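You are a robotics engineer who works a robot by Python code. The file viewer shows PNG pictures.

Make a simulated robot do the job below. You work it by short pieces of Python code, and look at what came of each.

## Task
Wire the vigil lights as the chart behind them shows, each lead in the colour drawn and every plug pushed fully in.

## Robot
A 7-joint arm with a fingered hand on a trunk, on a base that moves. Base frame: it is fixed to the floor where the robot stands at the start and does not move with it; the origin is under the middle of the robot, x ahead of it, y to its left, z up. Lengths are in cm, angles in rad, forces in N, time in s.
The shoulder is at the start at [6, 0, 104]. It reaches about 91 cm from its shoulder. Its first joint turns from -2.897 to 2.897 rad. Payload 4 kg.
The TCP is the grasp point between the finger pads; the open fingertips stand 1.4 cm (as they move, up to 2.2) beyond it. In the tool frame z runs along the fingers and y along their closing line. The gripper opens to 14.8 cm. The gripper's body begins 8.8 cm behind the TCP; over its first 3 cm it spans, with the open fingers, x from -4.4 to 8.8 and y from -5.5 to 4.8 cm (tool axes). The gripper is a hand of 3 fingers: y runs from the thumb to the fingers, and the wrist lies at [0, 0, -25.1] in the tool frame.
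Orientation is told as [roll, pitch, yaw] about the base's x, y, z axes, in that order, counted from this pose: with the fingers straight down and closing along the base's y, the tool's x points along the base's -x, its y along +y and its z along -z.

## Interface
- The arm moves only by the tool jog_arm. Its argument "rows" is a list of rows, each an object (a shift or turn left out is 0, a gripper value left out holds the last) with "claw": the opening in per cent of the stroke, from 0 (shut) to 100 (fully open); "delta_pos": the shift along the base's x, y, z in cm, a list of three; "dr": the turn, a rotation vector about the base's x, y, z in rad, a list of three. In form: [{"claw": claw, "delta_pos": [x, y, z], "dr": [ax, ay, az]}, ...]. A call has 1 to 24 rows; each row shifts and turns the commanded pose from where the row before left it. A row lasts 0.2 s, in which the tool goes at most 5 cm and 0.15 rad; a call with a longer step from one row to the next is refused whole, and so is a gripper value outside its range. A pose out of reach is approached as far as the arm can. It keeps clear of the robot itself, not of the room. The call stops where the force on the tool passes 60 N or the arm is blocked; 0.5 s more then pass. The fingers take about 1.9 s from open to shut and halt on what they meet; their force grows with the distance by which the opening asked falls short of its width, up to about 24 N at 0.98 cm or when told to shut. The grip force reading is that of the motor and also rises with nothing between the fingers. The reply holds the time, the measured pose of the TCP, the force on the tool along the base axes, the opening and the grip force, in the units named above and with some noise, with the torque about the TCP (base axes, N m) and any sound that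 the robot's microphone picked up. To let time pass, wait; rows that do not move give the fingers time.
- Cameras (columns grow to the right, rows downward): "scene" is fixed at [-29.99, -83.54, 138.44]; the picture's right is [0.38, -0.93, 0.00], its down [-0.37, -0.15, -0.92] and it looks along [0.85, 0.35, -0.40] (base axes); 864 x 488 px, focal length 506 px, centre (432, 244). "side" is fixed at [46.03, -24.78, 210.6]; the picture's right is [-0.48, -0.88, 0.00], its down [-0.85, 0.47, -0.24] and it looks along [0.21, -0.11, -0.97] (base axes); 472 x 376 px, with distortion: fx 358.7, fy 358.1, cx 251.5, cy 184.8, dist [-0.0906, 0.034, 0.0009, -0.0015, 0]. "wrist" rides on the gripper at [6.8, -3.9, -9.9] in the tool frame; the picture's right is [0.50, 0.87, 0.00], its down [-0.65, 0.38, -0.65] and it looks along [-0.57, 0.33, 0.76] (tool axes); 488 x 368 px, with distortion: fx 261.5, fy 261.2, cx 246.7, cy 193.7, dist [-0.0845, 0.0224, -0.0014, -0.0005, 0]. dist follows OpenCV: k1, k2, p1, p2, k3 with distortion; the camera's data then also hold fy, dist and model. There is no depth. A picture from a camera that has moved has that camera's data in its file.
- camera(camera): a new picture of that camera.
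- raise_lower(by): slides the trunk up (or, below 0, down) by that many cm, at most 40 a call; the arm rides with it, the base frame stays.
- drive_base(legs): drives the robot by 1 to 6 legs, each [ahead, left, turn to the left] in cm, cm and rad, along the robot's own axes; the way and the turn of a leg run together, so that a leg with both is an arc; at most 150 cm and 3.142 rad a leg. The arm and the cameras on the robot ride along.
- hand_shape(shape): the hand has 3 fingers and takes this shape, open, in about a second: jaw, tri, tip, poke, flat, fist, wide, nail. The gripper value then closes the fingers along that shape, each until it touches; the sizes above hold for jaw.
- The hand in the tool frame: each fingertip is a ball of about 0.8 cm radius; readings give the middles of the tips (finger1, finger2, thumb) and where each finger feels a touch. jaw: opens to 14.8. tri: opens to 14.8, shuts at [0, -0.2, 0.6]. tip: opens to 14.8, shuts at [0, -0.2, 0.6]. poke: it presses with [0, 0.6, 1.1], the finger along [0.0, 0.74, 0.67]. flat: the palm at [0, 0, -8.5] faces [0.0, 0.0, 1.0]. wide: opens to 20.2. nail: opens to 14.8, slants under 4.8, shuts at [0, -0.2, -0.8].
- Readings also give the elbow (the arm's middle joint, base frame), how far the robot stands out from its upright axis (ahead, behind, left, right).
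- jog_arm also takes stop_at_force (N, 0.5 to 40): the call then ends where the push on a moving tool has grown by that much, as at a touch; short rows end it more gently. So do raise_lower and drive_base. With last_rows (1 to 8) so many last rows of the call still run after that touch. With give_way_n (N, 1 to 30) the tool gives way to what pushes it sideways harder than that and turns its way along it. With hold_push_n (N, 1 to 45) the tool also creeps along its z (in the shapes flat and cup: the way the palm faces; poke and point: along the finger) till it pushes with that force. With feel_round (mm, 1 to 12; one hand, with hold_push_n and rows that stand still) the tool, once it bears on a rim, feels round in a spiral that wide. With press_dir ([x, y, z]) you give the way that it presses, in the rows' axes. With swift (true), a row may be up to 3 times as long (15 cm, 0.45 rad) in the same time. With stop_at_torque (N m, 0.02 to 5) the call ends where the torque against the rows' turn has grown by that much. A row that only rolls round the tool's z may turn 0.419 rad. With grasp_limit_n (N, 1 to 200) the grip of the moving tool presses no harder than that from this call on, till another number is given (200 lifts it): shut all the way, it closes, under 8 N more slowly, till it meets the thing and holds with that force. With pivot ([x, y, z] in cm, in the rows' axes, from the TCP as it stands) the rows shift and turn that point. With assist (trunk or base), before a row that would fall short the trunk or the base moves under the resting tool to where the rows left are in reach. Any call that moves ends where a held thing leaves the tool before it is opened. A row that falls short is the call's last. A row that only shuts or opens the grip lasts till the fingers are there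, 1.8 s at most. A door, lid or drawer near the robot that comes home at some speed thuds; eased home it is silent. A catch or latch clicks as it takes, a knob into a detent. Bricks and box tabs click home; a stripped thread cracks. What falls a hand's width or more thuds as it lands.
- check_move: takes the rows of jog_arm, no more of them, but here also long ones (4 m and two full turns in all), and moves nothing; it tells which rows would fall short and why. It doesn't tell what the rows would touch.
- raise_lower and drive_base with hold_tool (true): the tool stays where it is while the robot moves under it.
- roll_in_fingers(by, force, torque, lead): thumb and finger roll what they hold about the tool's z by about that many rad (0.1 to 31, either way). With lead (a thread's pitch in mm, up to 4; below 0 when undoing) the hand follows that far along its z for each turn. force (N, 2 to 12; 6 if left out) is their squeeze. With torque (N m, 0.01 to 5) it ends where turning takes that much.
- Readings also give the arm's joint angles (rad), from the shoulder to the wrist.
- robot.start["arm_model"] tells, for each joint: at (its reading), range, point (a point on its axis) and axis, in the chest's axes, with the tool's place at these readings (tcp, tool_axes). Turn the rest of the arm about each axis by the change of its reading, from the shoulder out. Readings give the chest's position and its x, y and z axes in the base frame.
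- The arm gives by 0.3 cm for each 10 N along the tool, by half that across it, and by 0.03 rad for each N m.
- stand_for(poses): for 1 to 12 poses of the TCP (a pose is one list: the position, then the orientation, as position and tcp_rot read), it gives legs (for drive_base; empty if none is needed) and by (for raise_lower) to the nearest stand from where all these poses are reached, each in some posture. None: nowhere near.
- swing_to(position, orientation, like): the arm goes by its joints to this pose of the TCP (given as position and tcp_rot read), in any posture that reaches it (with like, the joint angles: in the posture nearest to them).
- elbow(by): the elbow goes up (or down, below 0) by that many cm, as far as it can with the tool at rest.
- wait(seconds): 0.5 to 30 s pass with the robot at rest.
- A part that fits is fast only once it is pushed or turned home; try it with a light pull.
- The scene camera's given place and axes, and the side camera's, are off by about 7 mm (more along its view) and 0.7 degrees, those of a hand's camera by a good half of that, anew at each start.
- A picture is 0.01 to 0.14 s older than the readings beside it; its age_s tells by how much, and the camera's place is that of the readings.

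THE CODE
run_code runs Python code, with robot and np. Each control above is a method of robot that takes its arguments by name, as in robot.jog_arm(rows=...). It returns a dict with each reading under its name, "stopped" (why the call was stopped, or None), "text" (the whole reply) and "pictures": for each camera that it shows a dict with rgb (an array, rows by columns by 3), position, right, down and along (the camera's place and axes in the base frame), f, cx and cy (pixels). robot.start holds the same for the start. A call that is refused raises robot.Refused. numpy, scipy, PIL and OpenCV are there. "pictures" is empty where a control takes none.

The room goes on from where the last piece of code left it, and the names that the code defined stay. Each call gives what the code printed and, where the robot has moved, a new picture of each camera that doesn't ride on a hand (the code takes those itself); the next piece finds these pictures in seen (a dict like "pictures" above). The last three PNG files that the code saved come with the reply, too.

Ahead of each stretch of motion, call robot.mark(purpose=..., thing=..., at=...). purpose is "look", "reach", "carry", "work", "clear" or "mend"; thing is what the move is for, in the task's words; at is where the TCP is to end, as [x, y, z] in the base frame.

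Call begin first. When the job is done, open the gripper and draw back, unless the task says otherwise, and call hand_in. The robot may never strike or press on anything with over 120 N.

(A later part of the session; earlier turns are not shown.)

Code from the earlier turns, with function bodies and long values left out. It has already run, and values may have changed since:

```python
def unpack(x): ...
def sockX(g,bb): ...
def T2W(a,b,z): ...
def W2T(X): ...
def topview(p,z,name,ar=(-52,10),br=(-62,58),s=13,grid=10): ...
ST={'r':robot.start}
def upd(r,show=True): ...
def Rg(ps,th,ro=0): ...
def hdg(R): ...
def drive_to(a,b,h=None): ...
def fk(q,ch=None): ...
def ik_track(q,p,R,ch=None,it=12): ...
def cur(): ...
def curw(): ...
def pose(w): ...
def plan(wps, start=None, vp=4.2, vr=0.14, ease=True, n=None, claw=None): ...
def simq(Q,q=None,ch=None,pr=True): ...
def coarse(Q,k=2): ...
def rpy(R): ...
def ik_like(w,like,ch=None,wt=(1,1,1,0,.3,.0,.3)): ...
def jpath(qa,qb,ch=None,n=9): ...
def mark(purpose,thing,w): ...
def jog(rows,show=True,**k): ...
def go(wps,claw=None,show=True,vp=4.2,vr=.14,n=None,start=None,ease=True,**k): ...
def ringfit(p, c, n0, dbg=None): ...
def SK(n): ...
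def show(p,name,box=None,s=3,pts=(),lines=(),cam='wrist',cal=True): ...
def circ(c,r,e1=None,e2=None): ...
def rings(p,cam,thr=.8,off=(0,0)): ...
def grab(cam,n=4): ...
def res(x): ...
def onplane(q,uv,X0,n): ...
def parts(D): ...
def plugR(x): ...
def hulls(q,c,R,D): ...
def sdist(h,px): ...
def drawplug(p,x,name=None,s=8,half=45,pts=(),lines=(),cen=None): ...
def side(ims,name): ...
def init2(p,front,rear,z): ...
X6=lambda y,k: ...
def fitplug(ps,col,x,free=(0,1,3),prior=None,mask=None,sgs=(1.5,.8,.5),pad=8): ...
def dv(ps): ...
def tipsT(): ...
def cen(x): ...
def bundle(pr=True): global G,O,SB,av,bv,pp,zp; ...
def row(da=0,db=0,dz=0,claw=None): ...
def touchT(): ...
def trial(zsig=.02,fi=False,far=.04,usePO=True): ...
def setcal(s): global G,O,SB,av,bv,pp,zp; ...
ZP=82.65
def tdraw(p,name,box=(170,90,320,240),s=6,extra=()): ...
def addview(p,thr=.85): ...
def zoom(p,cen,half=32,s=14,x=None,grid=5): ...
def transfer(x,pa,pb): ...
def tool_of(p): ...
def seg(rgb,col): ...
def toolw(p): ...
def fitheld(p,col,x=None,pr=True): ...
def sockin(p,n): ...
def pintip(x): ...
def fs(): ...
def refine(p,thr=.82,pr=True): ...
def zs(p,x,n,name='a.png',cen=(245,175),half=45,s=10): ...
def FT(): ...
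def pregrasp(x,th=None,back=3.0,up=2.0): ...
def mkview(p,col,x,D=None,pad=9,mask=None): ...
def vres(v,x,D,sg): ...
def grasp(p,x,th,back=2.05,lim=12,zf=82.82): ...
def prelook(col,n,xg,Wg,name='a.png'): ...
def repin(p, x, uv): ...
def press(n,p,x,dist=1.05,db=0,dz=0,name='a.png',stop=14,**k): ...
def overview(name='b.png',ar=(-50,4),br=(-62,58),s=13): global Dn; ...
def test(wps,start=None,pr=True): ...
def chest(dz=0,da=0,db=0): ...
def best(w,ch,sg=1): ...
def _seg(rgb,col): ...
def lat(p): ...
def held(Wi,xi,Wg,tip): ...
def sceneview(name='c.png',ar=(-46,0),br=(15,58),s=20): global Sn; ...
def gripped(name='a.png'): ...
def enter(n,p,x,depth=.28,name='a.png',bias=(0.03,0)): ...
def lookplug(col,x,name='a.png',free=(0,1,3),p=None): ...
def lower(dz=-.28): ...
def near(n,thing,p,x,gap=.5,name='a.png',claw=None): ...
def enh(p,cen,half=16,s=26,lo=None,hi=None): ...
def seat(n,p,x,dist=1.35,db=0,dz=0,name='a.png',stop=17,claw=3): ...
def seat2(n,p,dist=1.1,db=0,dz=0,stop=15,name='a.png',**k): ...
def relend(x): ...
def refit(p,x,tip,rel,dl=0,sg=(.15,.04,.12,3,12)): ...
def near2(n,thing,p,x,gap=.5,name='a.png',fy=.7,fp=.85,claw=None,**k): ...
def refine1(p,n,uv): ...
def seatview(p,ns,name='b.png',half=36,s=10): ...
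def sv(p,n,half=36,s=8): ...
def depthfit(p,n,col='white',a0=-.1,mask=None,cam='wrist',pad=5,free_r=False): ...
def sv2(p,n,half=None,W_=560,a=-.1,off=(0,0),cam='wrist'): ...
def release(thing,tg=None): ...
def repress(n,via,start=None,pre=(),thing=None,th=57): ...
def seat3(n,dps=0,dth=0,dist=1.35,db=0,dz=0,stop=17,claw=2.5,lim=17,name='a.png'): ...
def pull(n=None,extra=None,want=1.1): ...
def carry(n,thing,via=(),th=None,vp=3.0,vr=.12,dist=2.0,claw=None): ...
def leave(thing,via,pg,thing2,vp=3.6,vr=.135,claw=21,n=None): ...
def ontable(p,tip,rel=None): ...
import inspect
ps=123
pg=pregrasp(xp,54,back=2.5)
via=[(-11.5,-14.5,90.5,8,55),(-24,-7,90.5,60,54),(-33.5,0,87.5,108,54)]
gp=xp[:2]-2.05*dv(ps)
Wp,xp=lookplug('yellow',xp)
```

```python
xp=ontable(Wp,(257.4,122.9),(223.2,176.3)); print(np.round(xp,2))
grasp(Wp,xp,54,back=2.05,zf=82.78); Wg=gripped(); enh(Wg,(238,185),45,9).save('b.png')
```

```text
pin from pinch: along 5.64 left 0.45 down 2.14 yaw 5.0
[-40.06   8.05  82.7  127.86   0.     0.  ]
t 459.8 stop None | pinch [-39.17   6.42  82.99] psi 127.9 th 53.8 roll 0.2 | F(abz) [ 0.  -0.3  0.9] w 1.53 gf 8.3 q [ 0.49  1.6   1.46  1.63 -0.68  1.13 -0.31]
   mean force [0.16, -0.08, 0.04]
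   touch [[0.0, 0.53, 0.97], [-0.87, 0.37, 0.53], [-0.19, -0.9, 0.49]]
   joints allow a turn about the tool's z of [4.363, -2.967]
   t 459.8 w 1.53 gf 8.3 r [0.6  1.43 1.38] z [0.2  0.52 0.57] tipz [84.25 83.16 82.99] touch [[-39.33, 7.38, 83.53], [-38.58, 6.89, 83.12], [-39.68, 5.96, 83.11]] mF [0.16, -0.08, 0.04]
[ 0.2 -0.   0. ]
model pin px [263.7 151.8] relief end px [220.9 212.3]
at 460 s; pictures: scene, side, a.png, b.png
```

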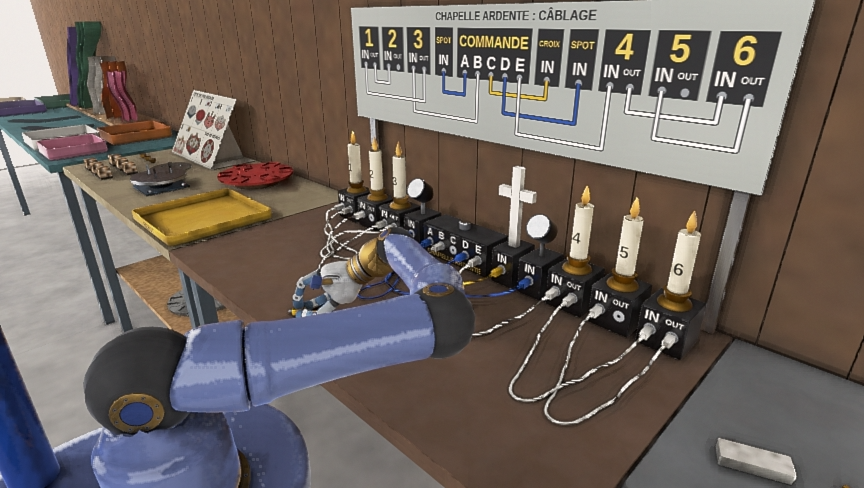

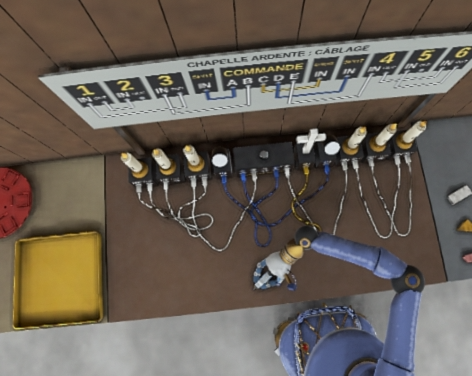

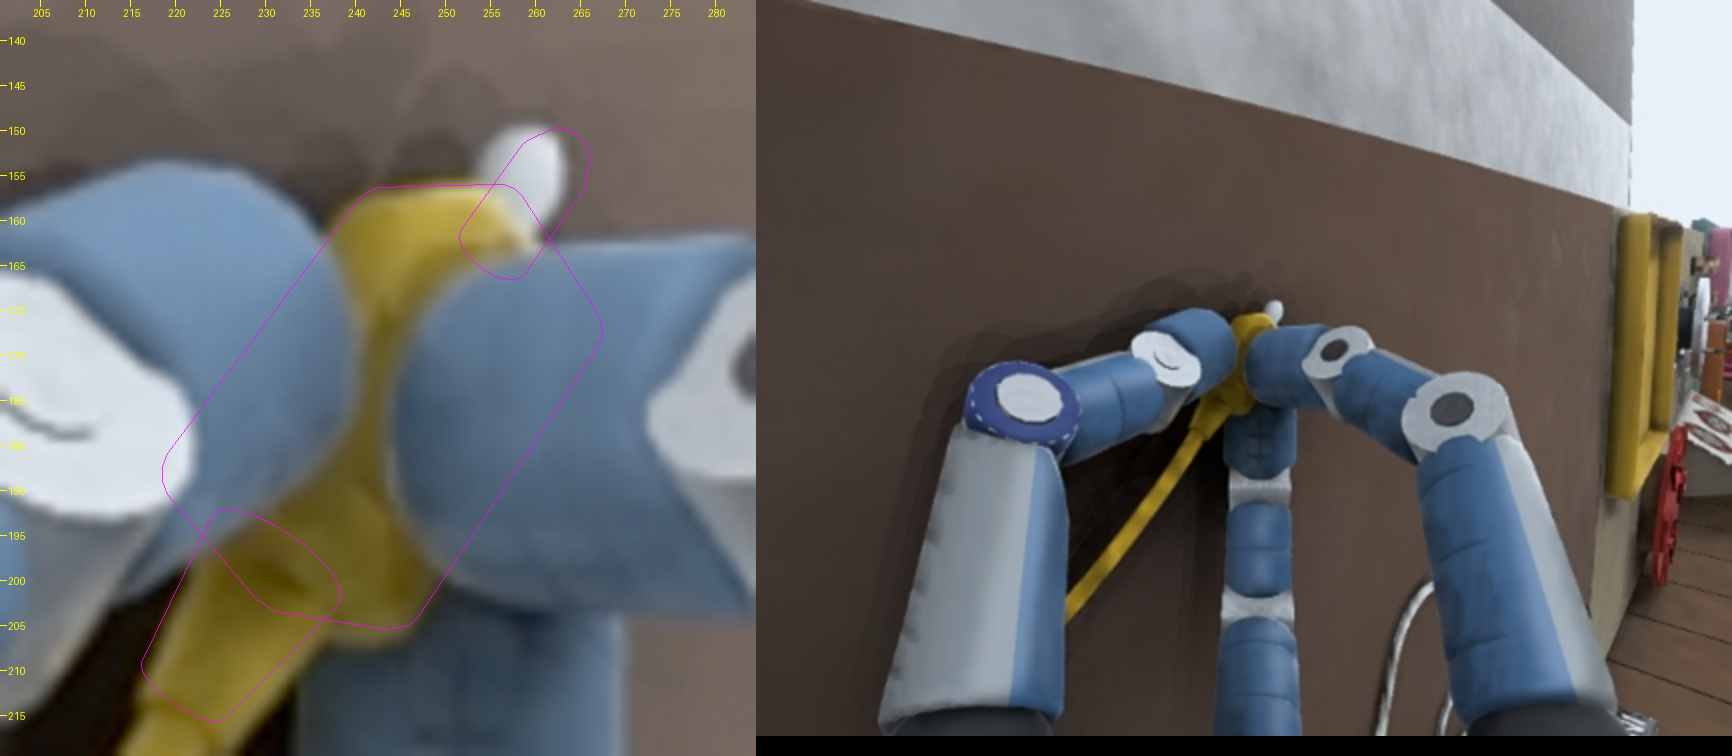

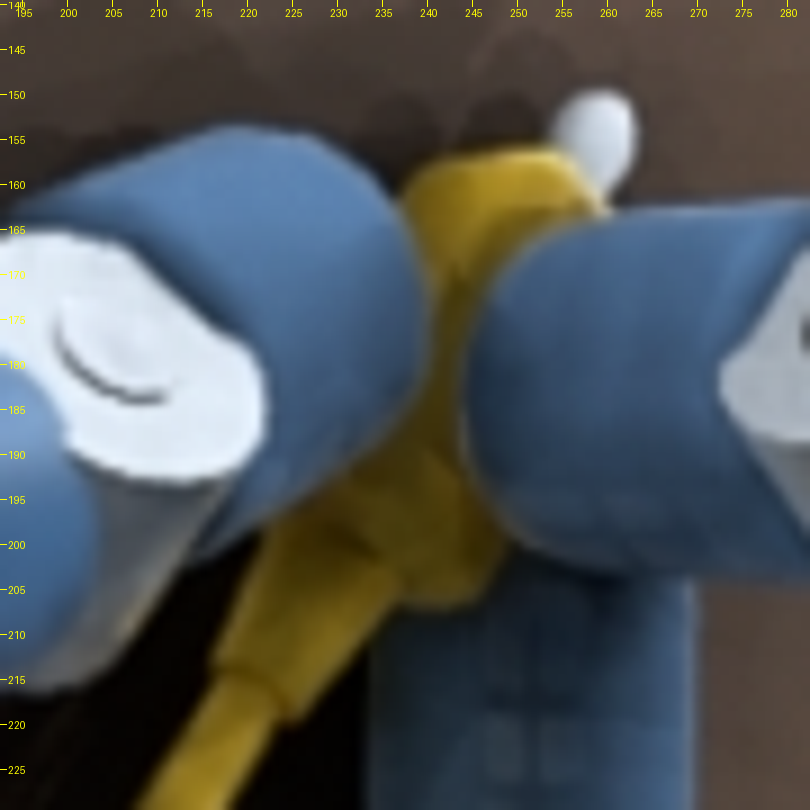

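```python
xg=ontable(Wg,(260.6,151.6),(220.3,216)); w=curw(); ST['psi']=w[3]
carry('C','yellow lead, plug for C',via=[(w[0]+.8,w[1]-.1,86,120,54),(-27,4.5,89,62,55),(-13,.3,89,10,56.5)],th=57.5,vp=2.6,vr=.105)
Wi,xi=prelook('yellow','C',xg,Wg); enh(Wi,(240,180),48,9).save('b.png')
```

```text
down by pose 0.29, by touch 0.21
pin from pinch: along 2.96 left 0.19 down 0.24 yaw 3.7
t 466.3 stop None | pinch [-5.04 -0.15 86.33] psi 0.0 th 57.9 roll -0.2 | F(abz) [-0.5  1.2 -0.5] w 1.57 gf 11.8 q [-0.51  0.92 -0.07  1.46  1.15 -0.4   0.23]
   mean force [0.39, -0.25, -0.22]
   touch [[-0.1, -0.32, 0.46], [-0.93, 0.37, 0.48], [-0.19, -0.93, 0.47]]
   joints allow a turn about the tool's z of [4.014, -6.283]
   t 466.3 w 1.57 gf 11.8 r [0.33 1.34 1.38] z [-0.01  0.51  0.57] tipz [87.49 86.44 86.32] touch [[-4.93, 0.08, 86.77], [-5.11, -0.93, 86.44], [-5.12, 0.56, 86.43]] mF [0.39, -0.25, -0.22]
refine ['C'] [0.03 0.02 0.02] res 0.06
as gripped [-2.98 -0.03 86.19  3.75  3.95 -0.52] pin [-1.99  0.03 86.26] socket -0.0 85.95 pin px [260.6 151.6]
at 466 s; pictures: scene, side, a.png, b.png
```

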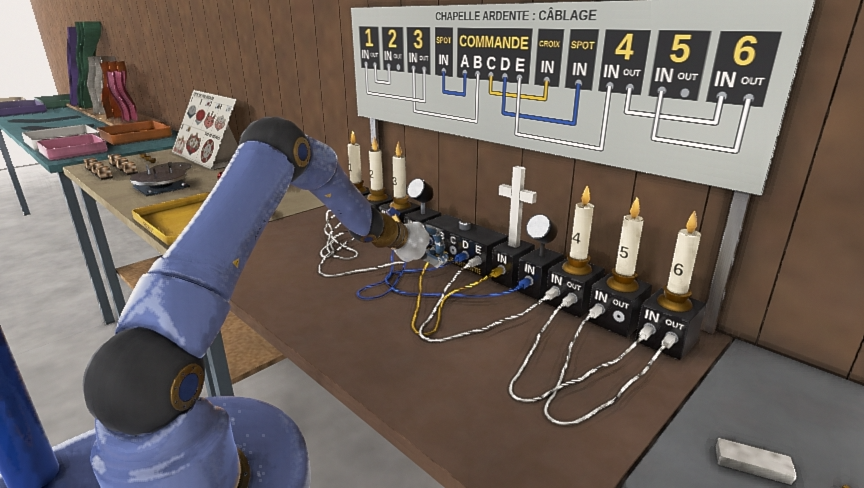

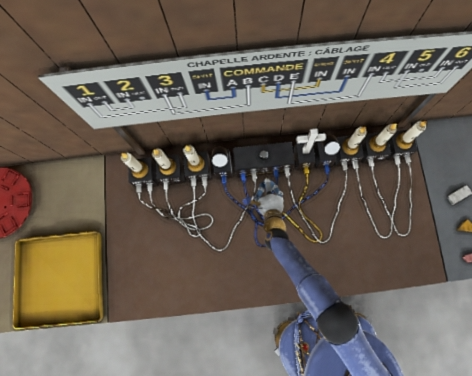

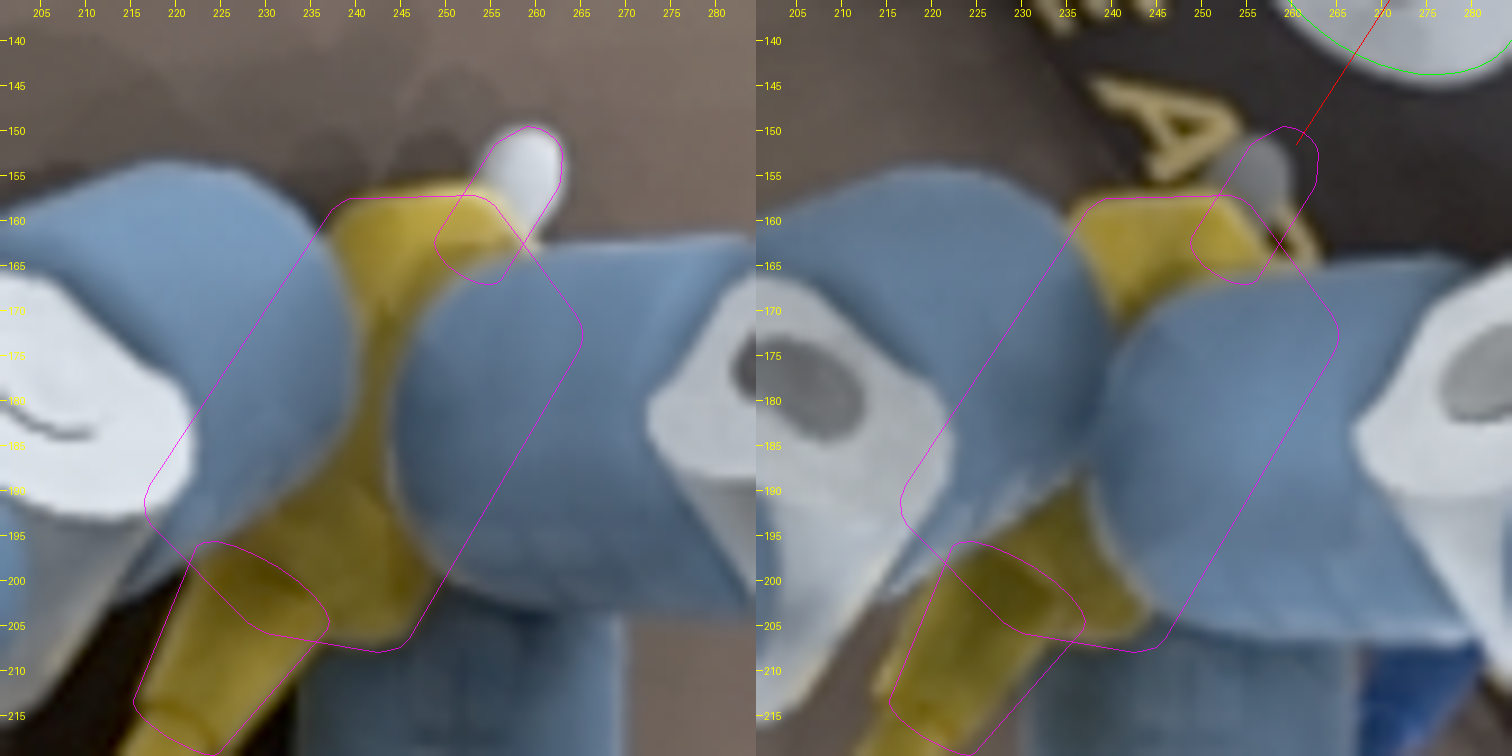

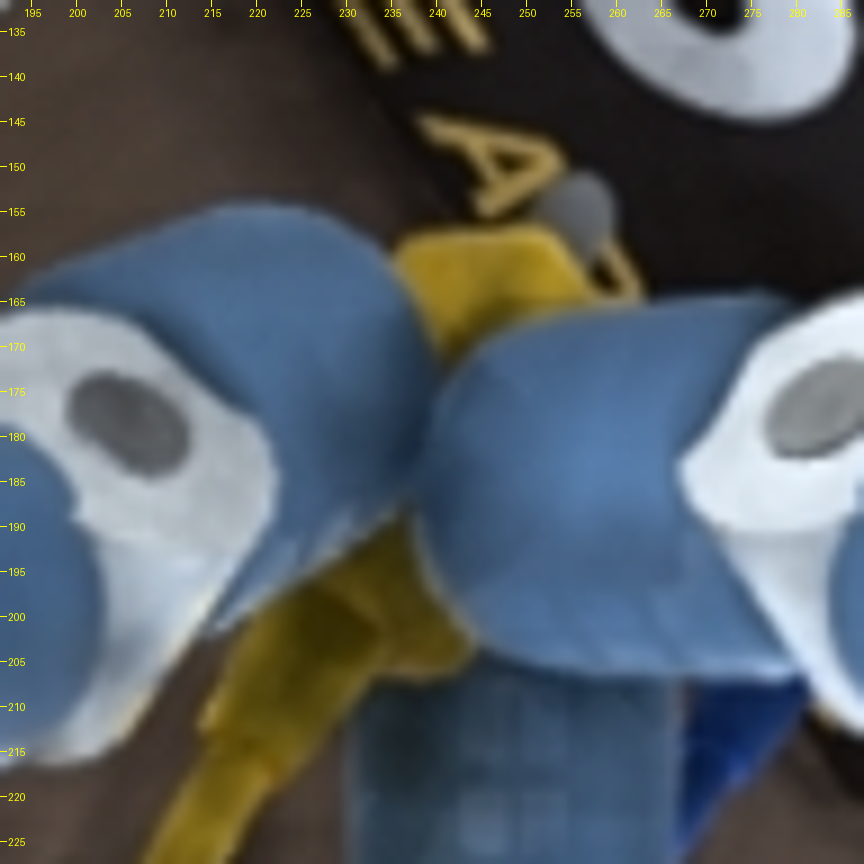

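```python
xi=refit(Wi,xi,(257.2,152.7),(218.0,215.7),dl=0.04)
Wn,xn=near2('C','yellow lead, plug for C',Wi,xi,gap=.55); enh(Wn,(258,150),18,22).save('b.png')
```

```text
change slide/lat/up/yaw/pitch [-0.05  0.01 -0.11 -1.57 -2.82] pose [-3.02 -0.04 85.98  2.18  1.13 -0.52] pin [-2.02 -0.   86.  ] +- [0.04 0.04 0.06] from pinch [ 2.94  0.16 -0.3 ] res [ 0.1 -0.   0.3  0.2]
shift [ 1.47  0.08 -0.  ] turn -1.5 -1.0
t 467.6 stop None | pinch [-3.58 -0.   86.38] psi -1.6 th 56.8 roll -0.4 | F(abz) [-0.5  0.2 -0.5] w 1.57 gf 11.3 q [-0.52  0.96 -0.09  1.35  1.38 -0.38  0.03]
   touch [[-0.06, -0.28, 0.51], [-0.93, 0.25, 0.51], [-0.17, -0.92, 0.49]]
   joints allow a turn about the tool's z of [3.142, -6.283]
   t 467.6 w 1.57 gf 11.3 r [0.33 1.34 1.38] z [-0.01  0.51  0.57] tipz [87.55 86.51 86.38] touch [[-3.38, 0.21, 86.84], [-3.67, -0.68, 86.44], [-3.61, 0.71, 86.5]] mF None
plug [-1.59 -0.01 86.03  0.44  0.13 -0.66] pin [-0.59 -0.   86.03] socket -0.0 85.95 pin px [257.2 152.7] rel px [218.2 215.9]
at 468 s; pictures: scene, side, a.png, b.png
```

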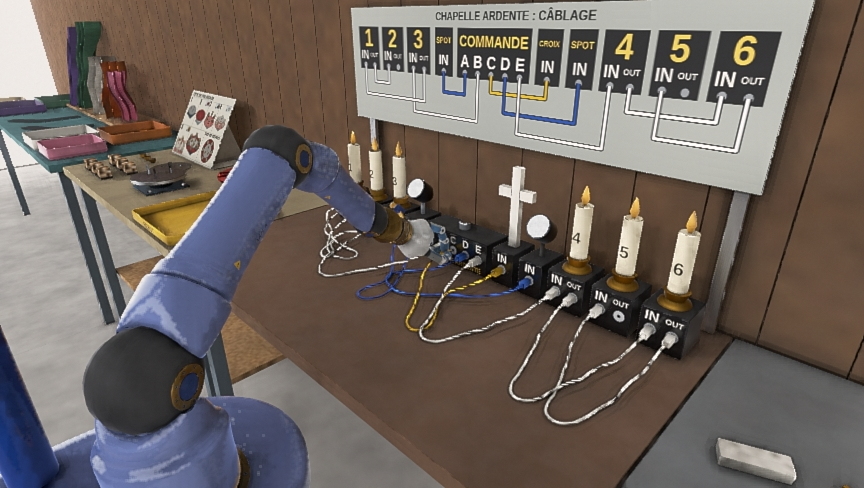

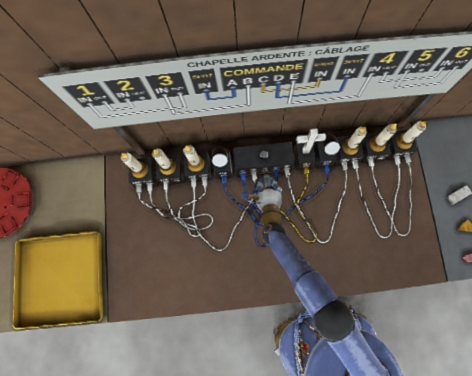

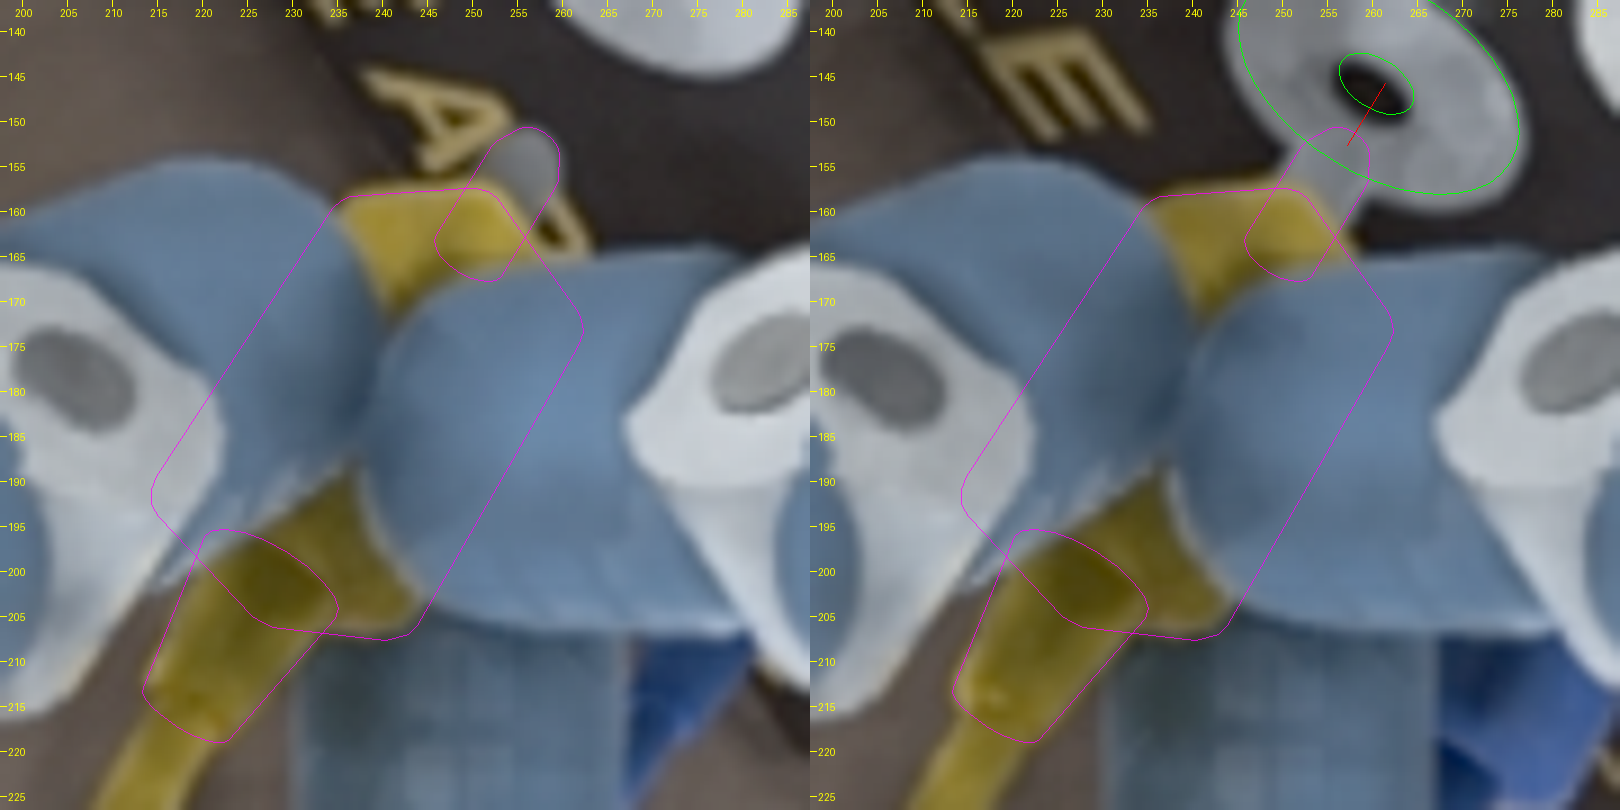

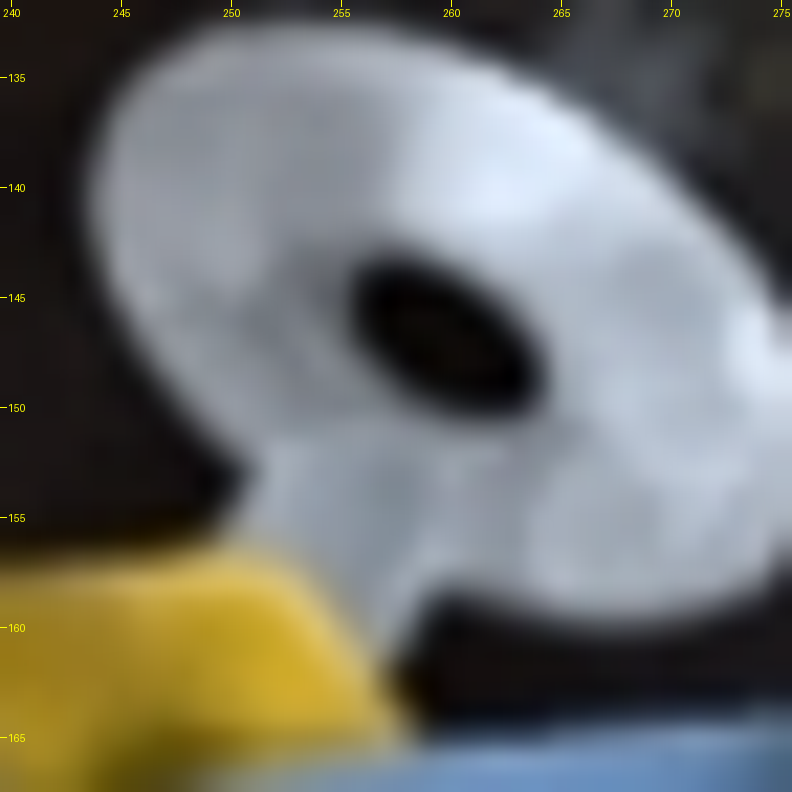

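```python
Wn2=refine1(Wn,'C',(259.8,146.8)); xn2=transfer(xi,Wi,Wn2); xn2=repin(Wn2,xn2,(257.2,152.7)); print(pintip(xn2).round(2))
We,xe=enter('C',Wn2,xn2,bias=(0,0.02)); enh(We,(256,154),18,22).save('b.png')
```

```text
refine1 [0.05 0.02 0.03]
[-0.54  0.02 86.06]
shift [ 0.54 -0.02 -0.09]
t 469.5 stop None | pinch [-2.85  0.   86.44] psi -1.6 th 56.8 roll -0.4 | F(abz) [-3.4  0.7  0.5] w 1.54 gf 12.4 q [-0.52  0.98 -0.09  1.31  1.42 -0.37 -0.02]
   mean force [-2.38, 1.11, 0.6]
   touch [[0.04, -0.05, 0.71], [-0.83, 0.38, 0.52], [-0.37, -0.9, 0.43]]
   joints allow a turn about the tool's z of [3.142, -2.967]
   t 469.5 w 1.54 gf 12.4 r [0.33 1.34 1.38] z [-0.01  0.51  0.57] tipz [87.61 86.57 86.44] touch [[-2.38, 0.05, 86.96], [-2.86, -0.74, 86.62], [-3.03, 0.6, 86.46]] mF [-2.38, 1.11, 0.6]
F [-2.6  0.1  0.6]
pin [ 0.02  0.02 85.87]
at 470 s; pictures: scene, side, a.png, b.png
```

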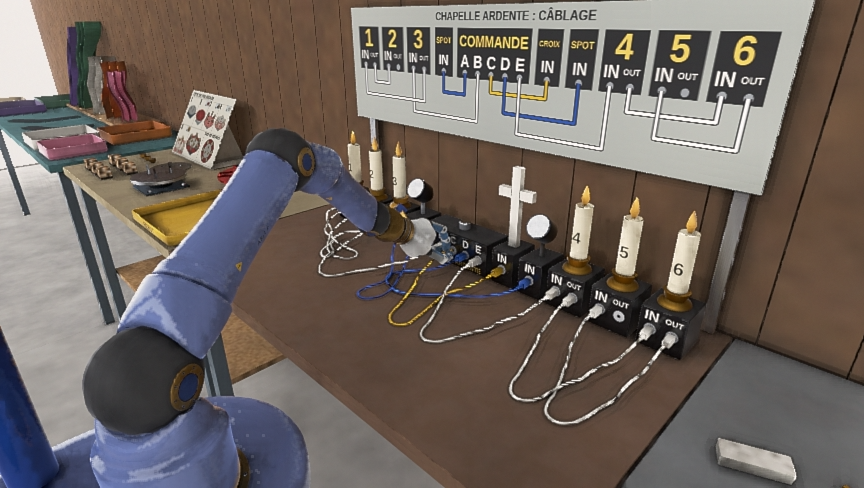

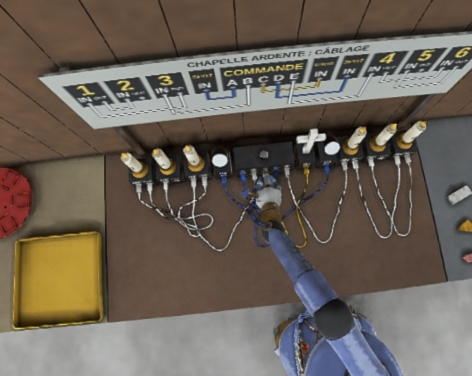

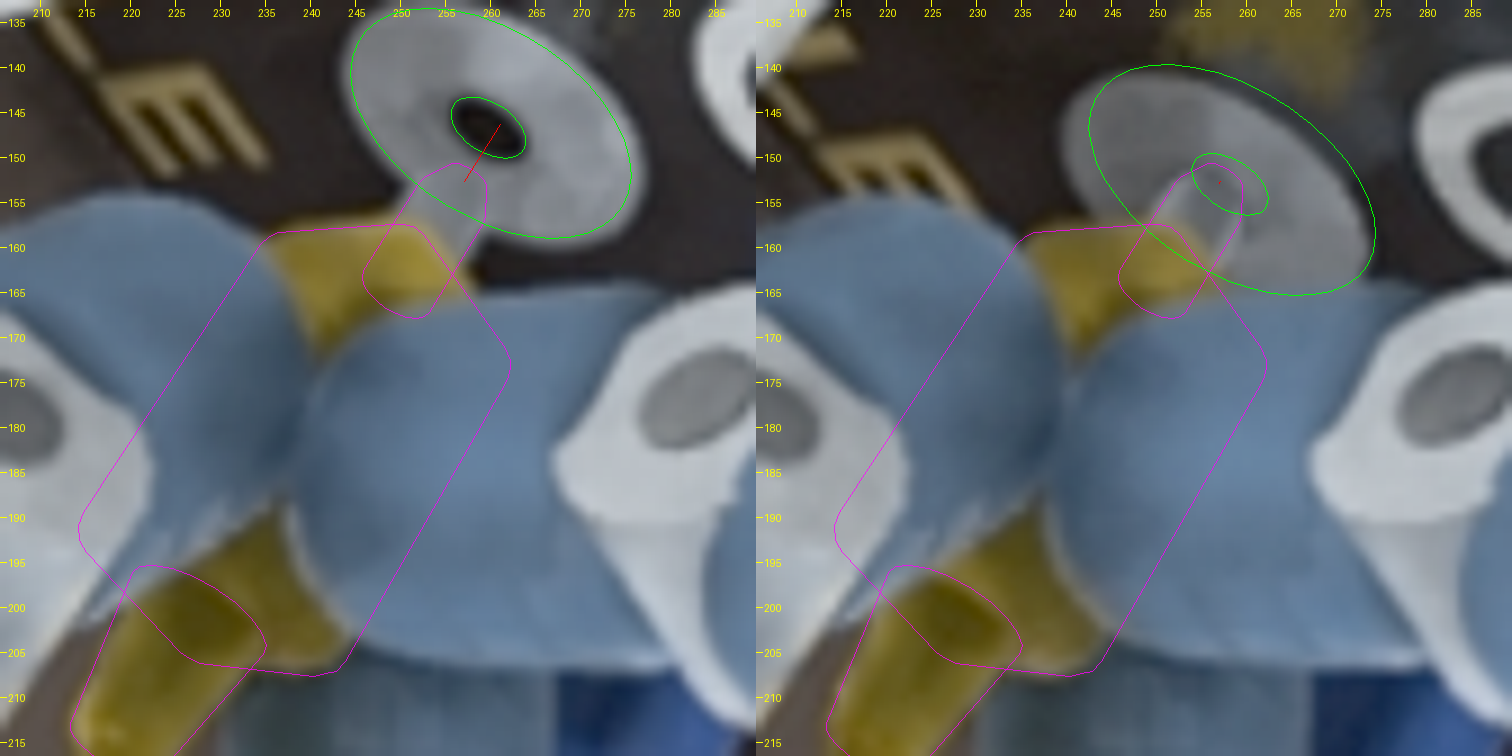

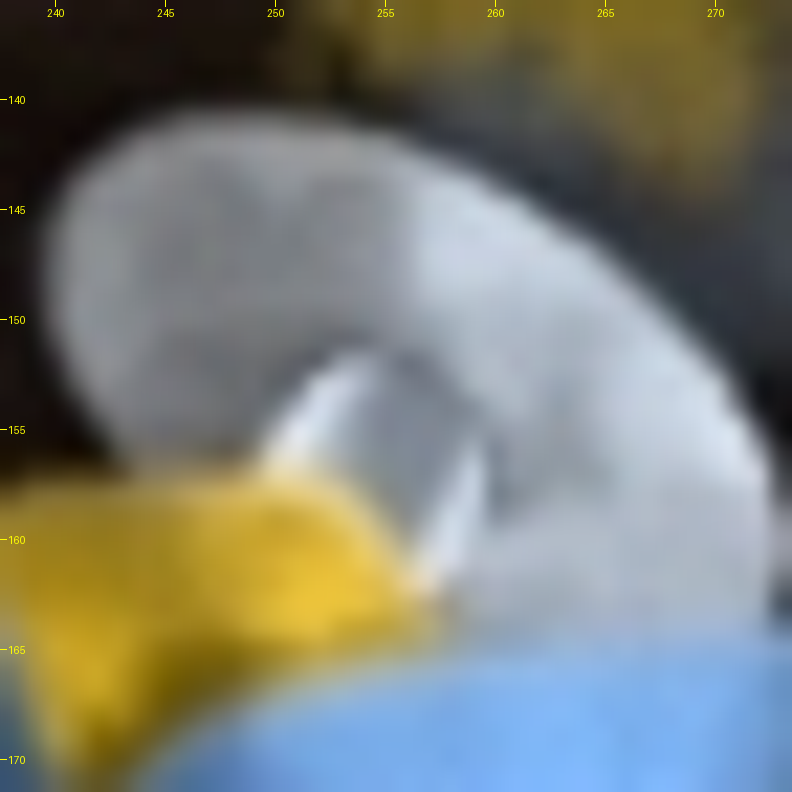

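```python
Ws=seat3('C',dist=1.45,dz=0.0,db=.03)
```

```text
t 473.2 stop None | pinch [-1.93  0.05 86.46] psi -1.7 th 56.7 roll -0.5 | F(abz) [-17.   -1.6   1.9] w 1.67 gf 17.2 q [-0.49  1.   -0.07  1.25  1.51 -0.37 -0.13]
   mean force [-15.74, 4.53, 1.42]
   touch [[0.02, -0.21, 0.66], [-0.94, 0.21, 0.43], [-0.25, -0.92, 0.39]]
   joints allow a turn about the tool's z of [3.142, -2.793]
   heard snap
   t 473.2 w 1.67 gf 17.2 r [0.19 1.5  1.3 ] z [-0.14  0.52  0.36] tipz [87.59 86.4  86.65] touch [[-1.55, 0.24, 86.92], [-2.11, -0.6, 86.54], [-2.09, 0.73, 86.58]] mF [-15.74, 4.53, 1.42]
F [-16.3  -1.9   1.4] heard snap
pull [ 0.6 -0.   0.6] [2.2 0.9 1. ] None [-1.99 -0.13 86.25 -1.74 56.95 -0.34]
at 475 s; pictures: scene, side, a.png
```

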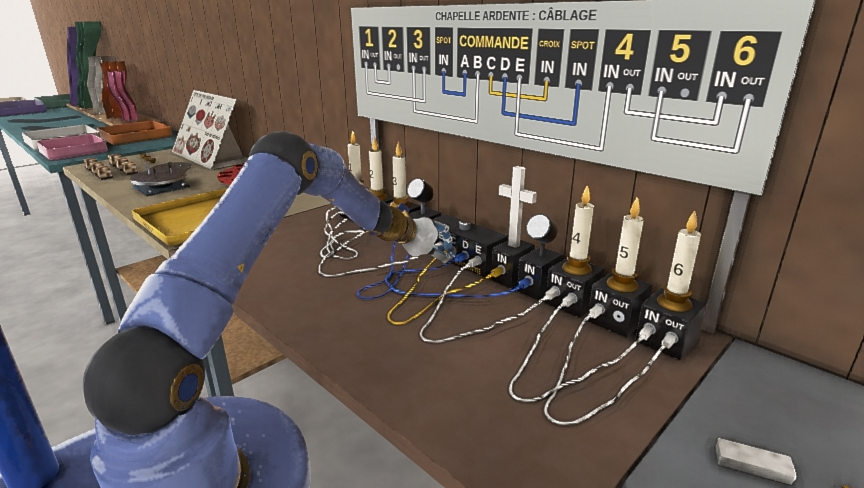

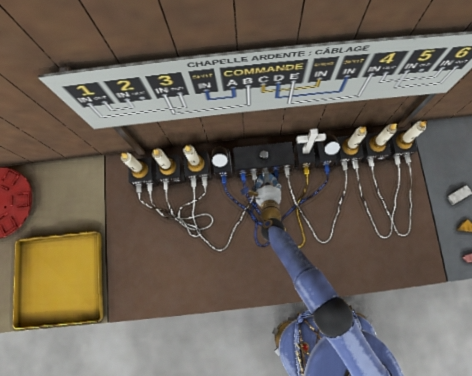

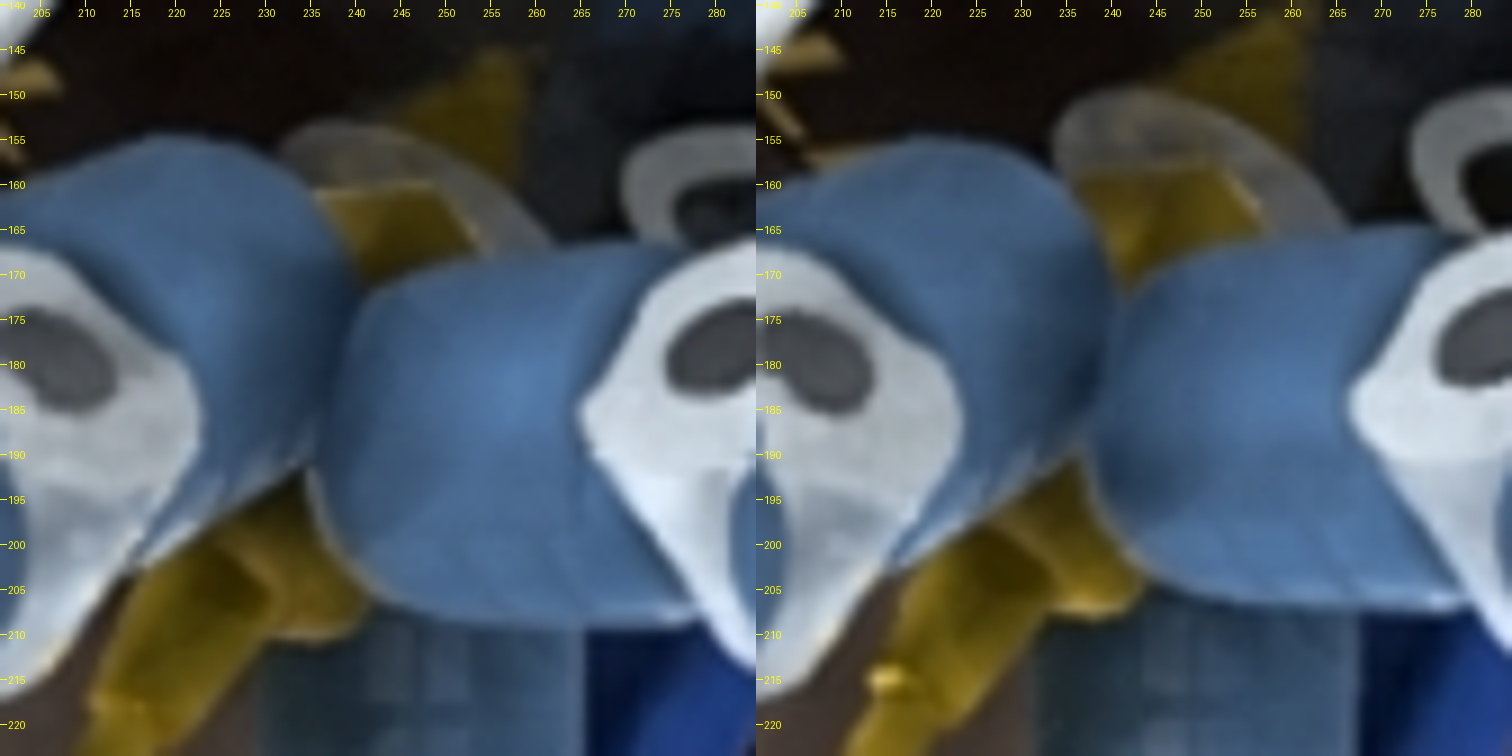

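```python
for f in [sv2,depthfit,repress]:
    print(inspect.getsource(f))
w=curw(); ST['psi']=w[3]; TG=(-22,0,100,0,54)
mark('clear','yellow lead, plug in C',TG); r=jog([row(claw=16),row()]); fs()
Wf=refine(grab('wrist',4),.8)
side([sv2(Wf,n) for n in ['B','C','D']],'b.png'); show(Wf,'c.png',s=3)
```

```text
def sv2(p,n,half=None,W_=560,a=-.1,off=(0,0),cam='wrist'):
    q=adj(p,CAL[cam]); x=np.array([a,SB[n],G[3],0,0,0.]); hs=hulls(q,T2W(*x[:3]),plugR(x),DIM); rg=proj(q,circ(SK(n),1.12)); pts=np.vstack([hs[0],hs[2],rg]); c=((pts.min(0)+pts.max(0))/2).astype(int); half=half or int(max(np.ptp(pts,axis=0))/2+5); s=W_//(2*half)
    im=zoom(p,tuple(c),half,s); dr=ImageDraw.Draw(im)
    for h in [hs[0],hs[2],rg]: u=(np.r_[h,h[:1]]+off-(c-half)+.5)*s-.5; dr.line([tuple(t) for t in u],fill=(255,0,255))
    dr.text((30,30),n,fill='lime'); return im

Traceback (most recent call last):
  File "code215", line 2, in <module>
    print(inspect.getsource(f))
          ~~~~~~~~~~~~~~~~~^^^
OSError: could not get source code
at 475 s; pictures: none, as the robot has not moved
```

```python
w=curw(); ST['psi']=w[3]; TG=(-22,0,100,0,54)
mark('clear','yellow lead, plug in C',TG); r=jog([row(claw=16),row()]); fs()
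Wf=refine(grab('wrist',4),.8)
side([sv2(Wf,n) for n in ['B','C','D']],'b.png'); show(Wf,'c.png',s=3)
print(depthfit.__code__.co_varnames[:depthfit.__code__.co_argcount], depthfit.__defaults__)
```

```text
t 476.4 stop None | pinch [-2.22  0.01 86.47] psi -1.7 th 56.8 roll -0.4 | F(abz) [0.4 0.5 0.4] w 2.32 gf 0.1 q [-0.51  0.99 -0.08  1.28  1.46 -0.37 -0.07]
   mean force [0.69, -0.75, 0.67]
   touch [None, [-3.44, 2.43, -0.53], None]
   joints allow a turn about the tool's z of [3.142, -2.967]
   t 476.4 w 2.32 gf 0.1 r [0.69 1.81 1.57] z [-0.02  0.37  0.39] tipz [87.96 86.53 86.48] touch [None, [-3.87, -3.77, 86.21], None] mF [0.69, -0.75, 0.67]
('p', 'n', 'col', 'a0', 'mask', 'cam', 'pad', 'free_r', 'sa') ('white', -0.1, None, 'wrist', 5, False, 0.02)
at 476 s; pictures: scene, side, b.png, c.png
```

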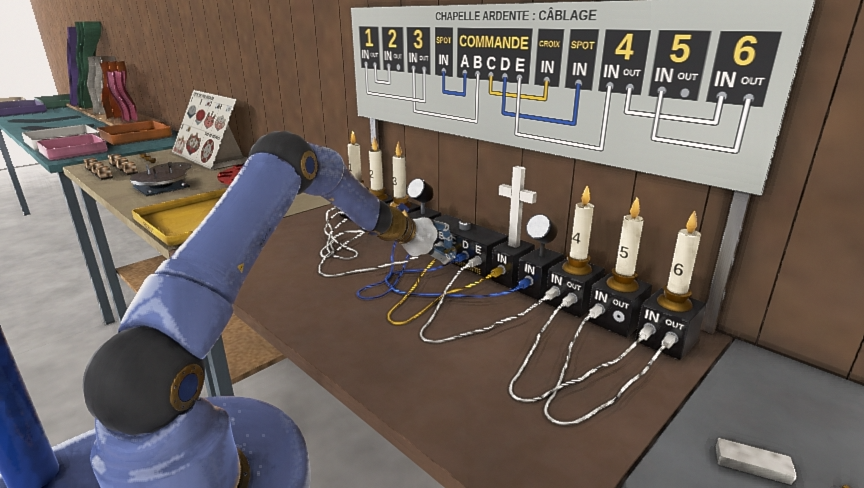

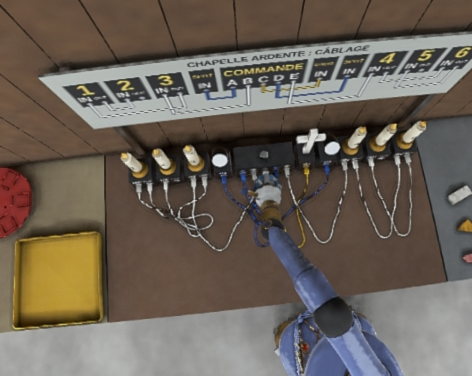

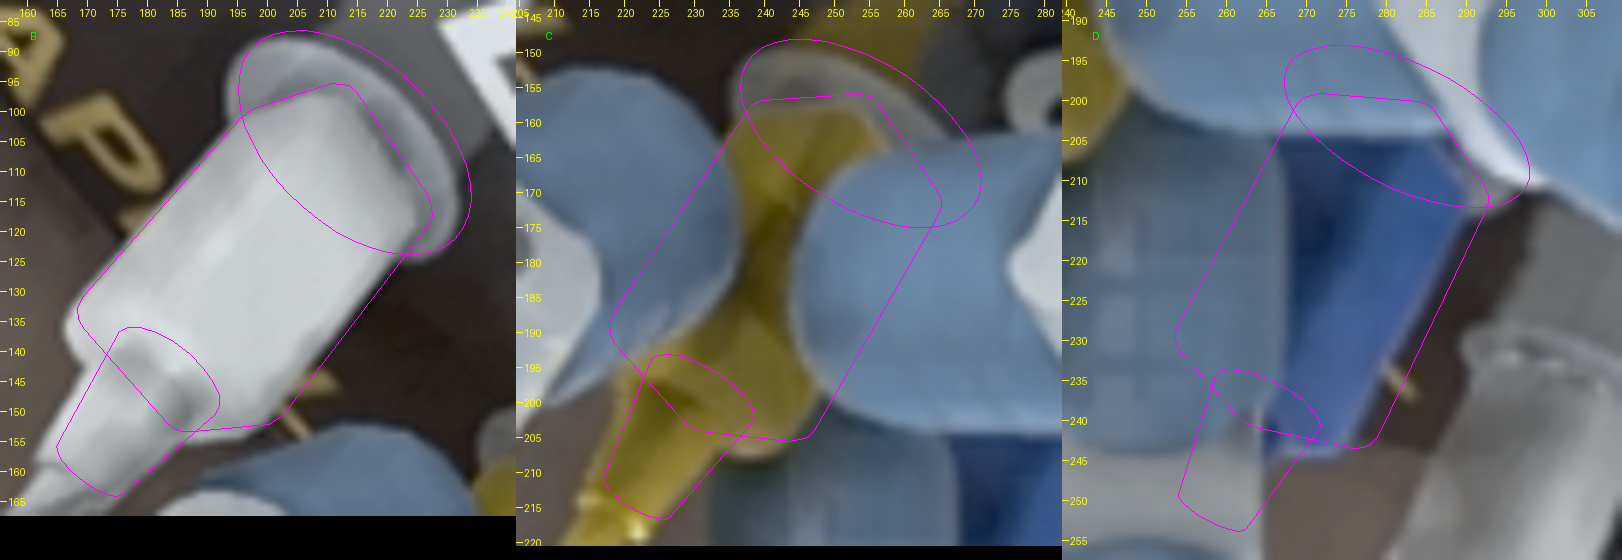

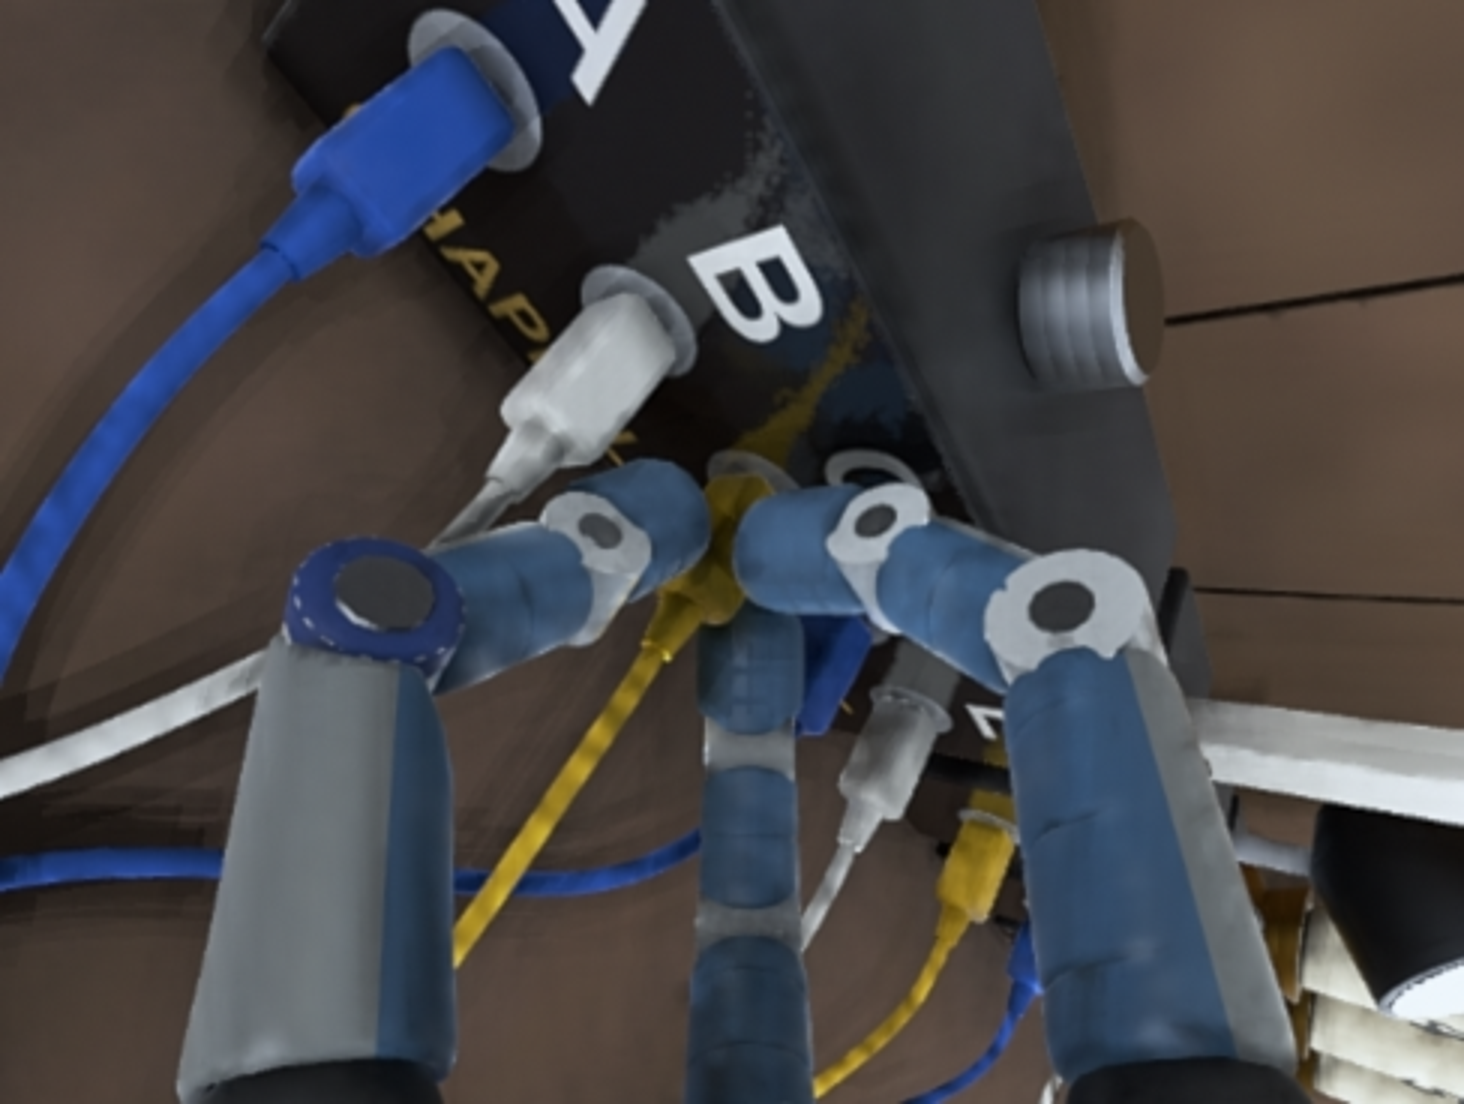

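```python
w=curw(); ST['psi']=w[3]; w1=w+[-1.3,.15,1.9,0,0,0]
rows,Q=plan([(-9,0,93,0,54)],start=w1,claw=24,vp=2.8)
r=jog([row(-.3,.15,.6),row(-1.0,0,1.3)]+rows+[row()]); fs()
Wf2=refine(grab('wrist',5),.8)
show(Wf2,'c.png',s=3)
side([sv2(Wf2,n,W_=400) for n in ['SL','A','B','C']],'a.png')
side([sv2(Wf2,n,W_=400) for n in ['D','E','X','SR']],'b.png')
```

```text
t 478.0 stop None | pinch [-8.98  0.02 92.99] psi 0.2 th 54.2 roll 0.2 | F(abz) [ 0.7 -0.6  0.6] w 3.63 gf 0.1 q [-0.53  0.71 -0.05  1.58  1.51 -0.37 -0.13]
   joints allow a turn about the tool's z of [3.142, -2.793]
   t 478.0 w 3.63 gf 0.1 r [2.56 2.51 2.49] z [0.57 0.56 0.57] tipz [95.63 92.6  92.53] touch [] mF None
at 478 s; pictures: scene, side, c.png, a.png, b.png
```

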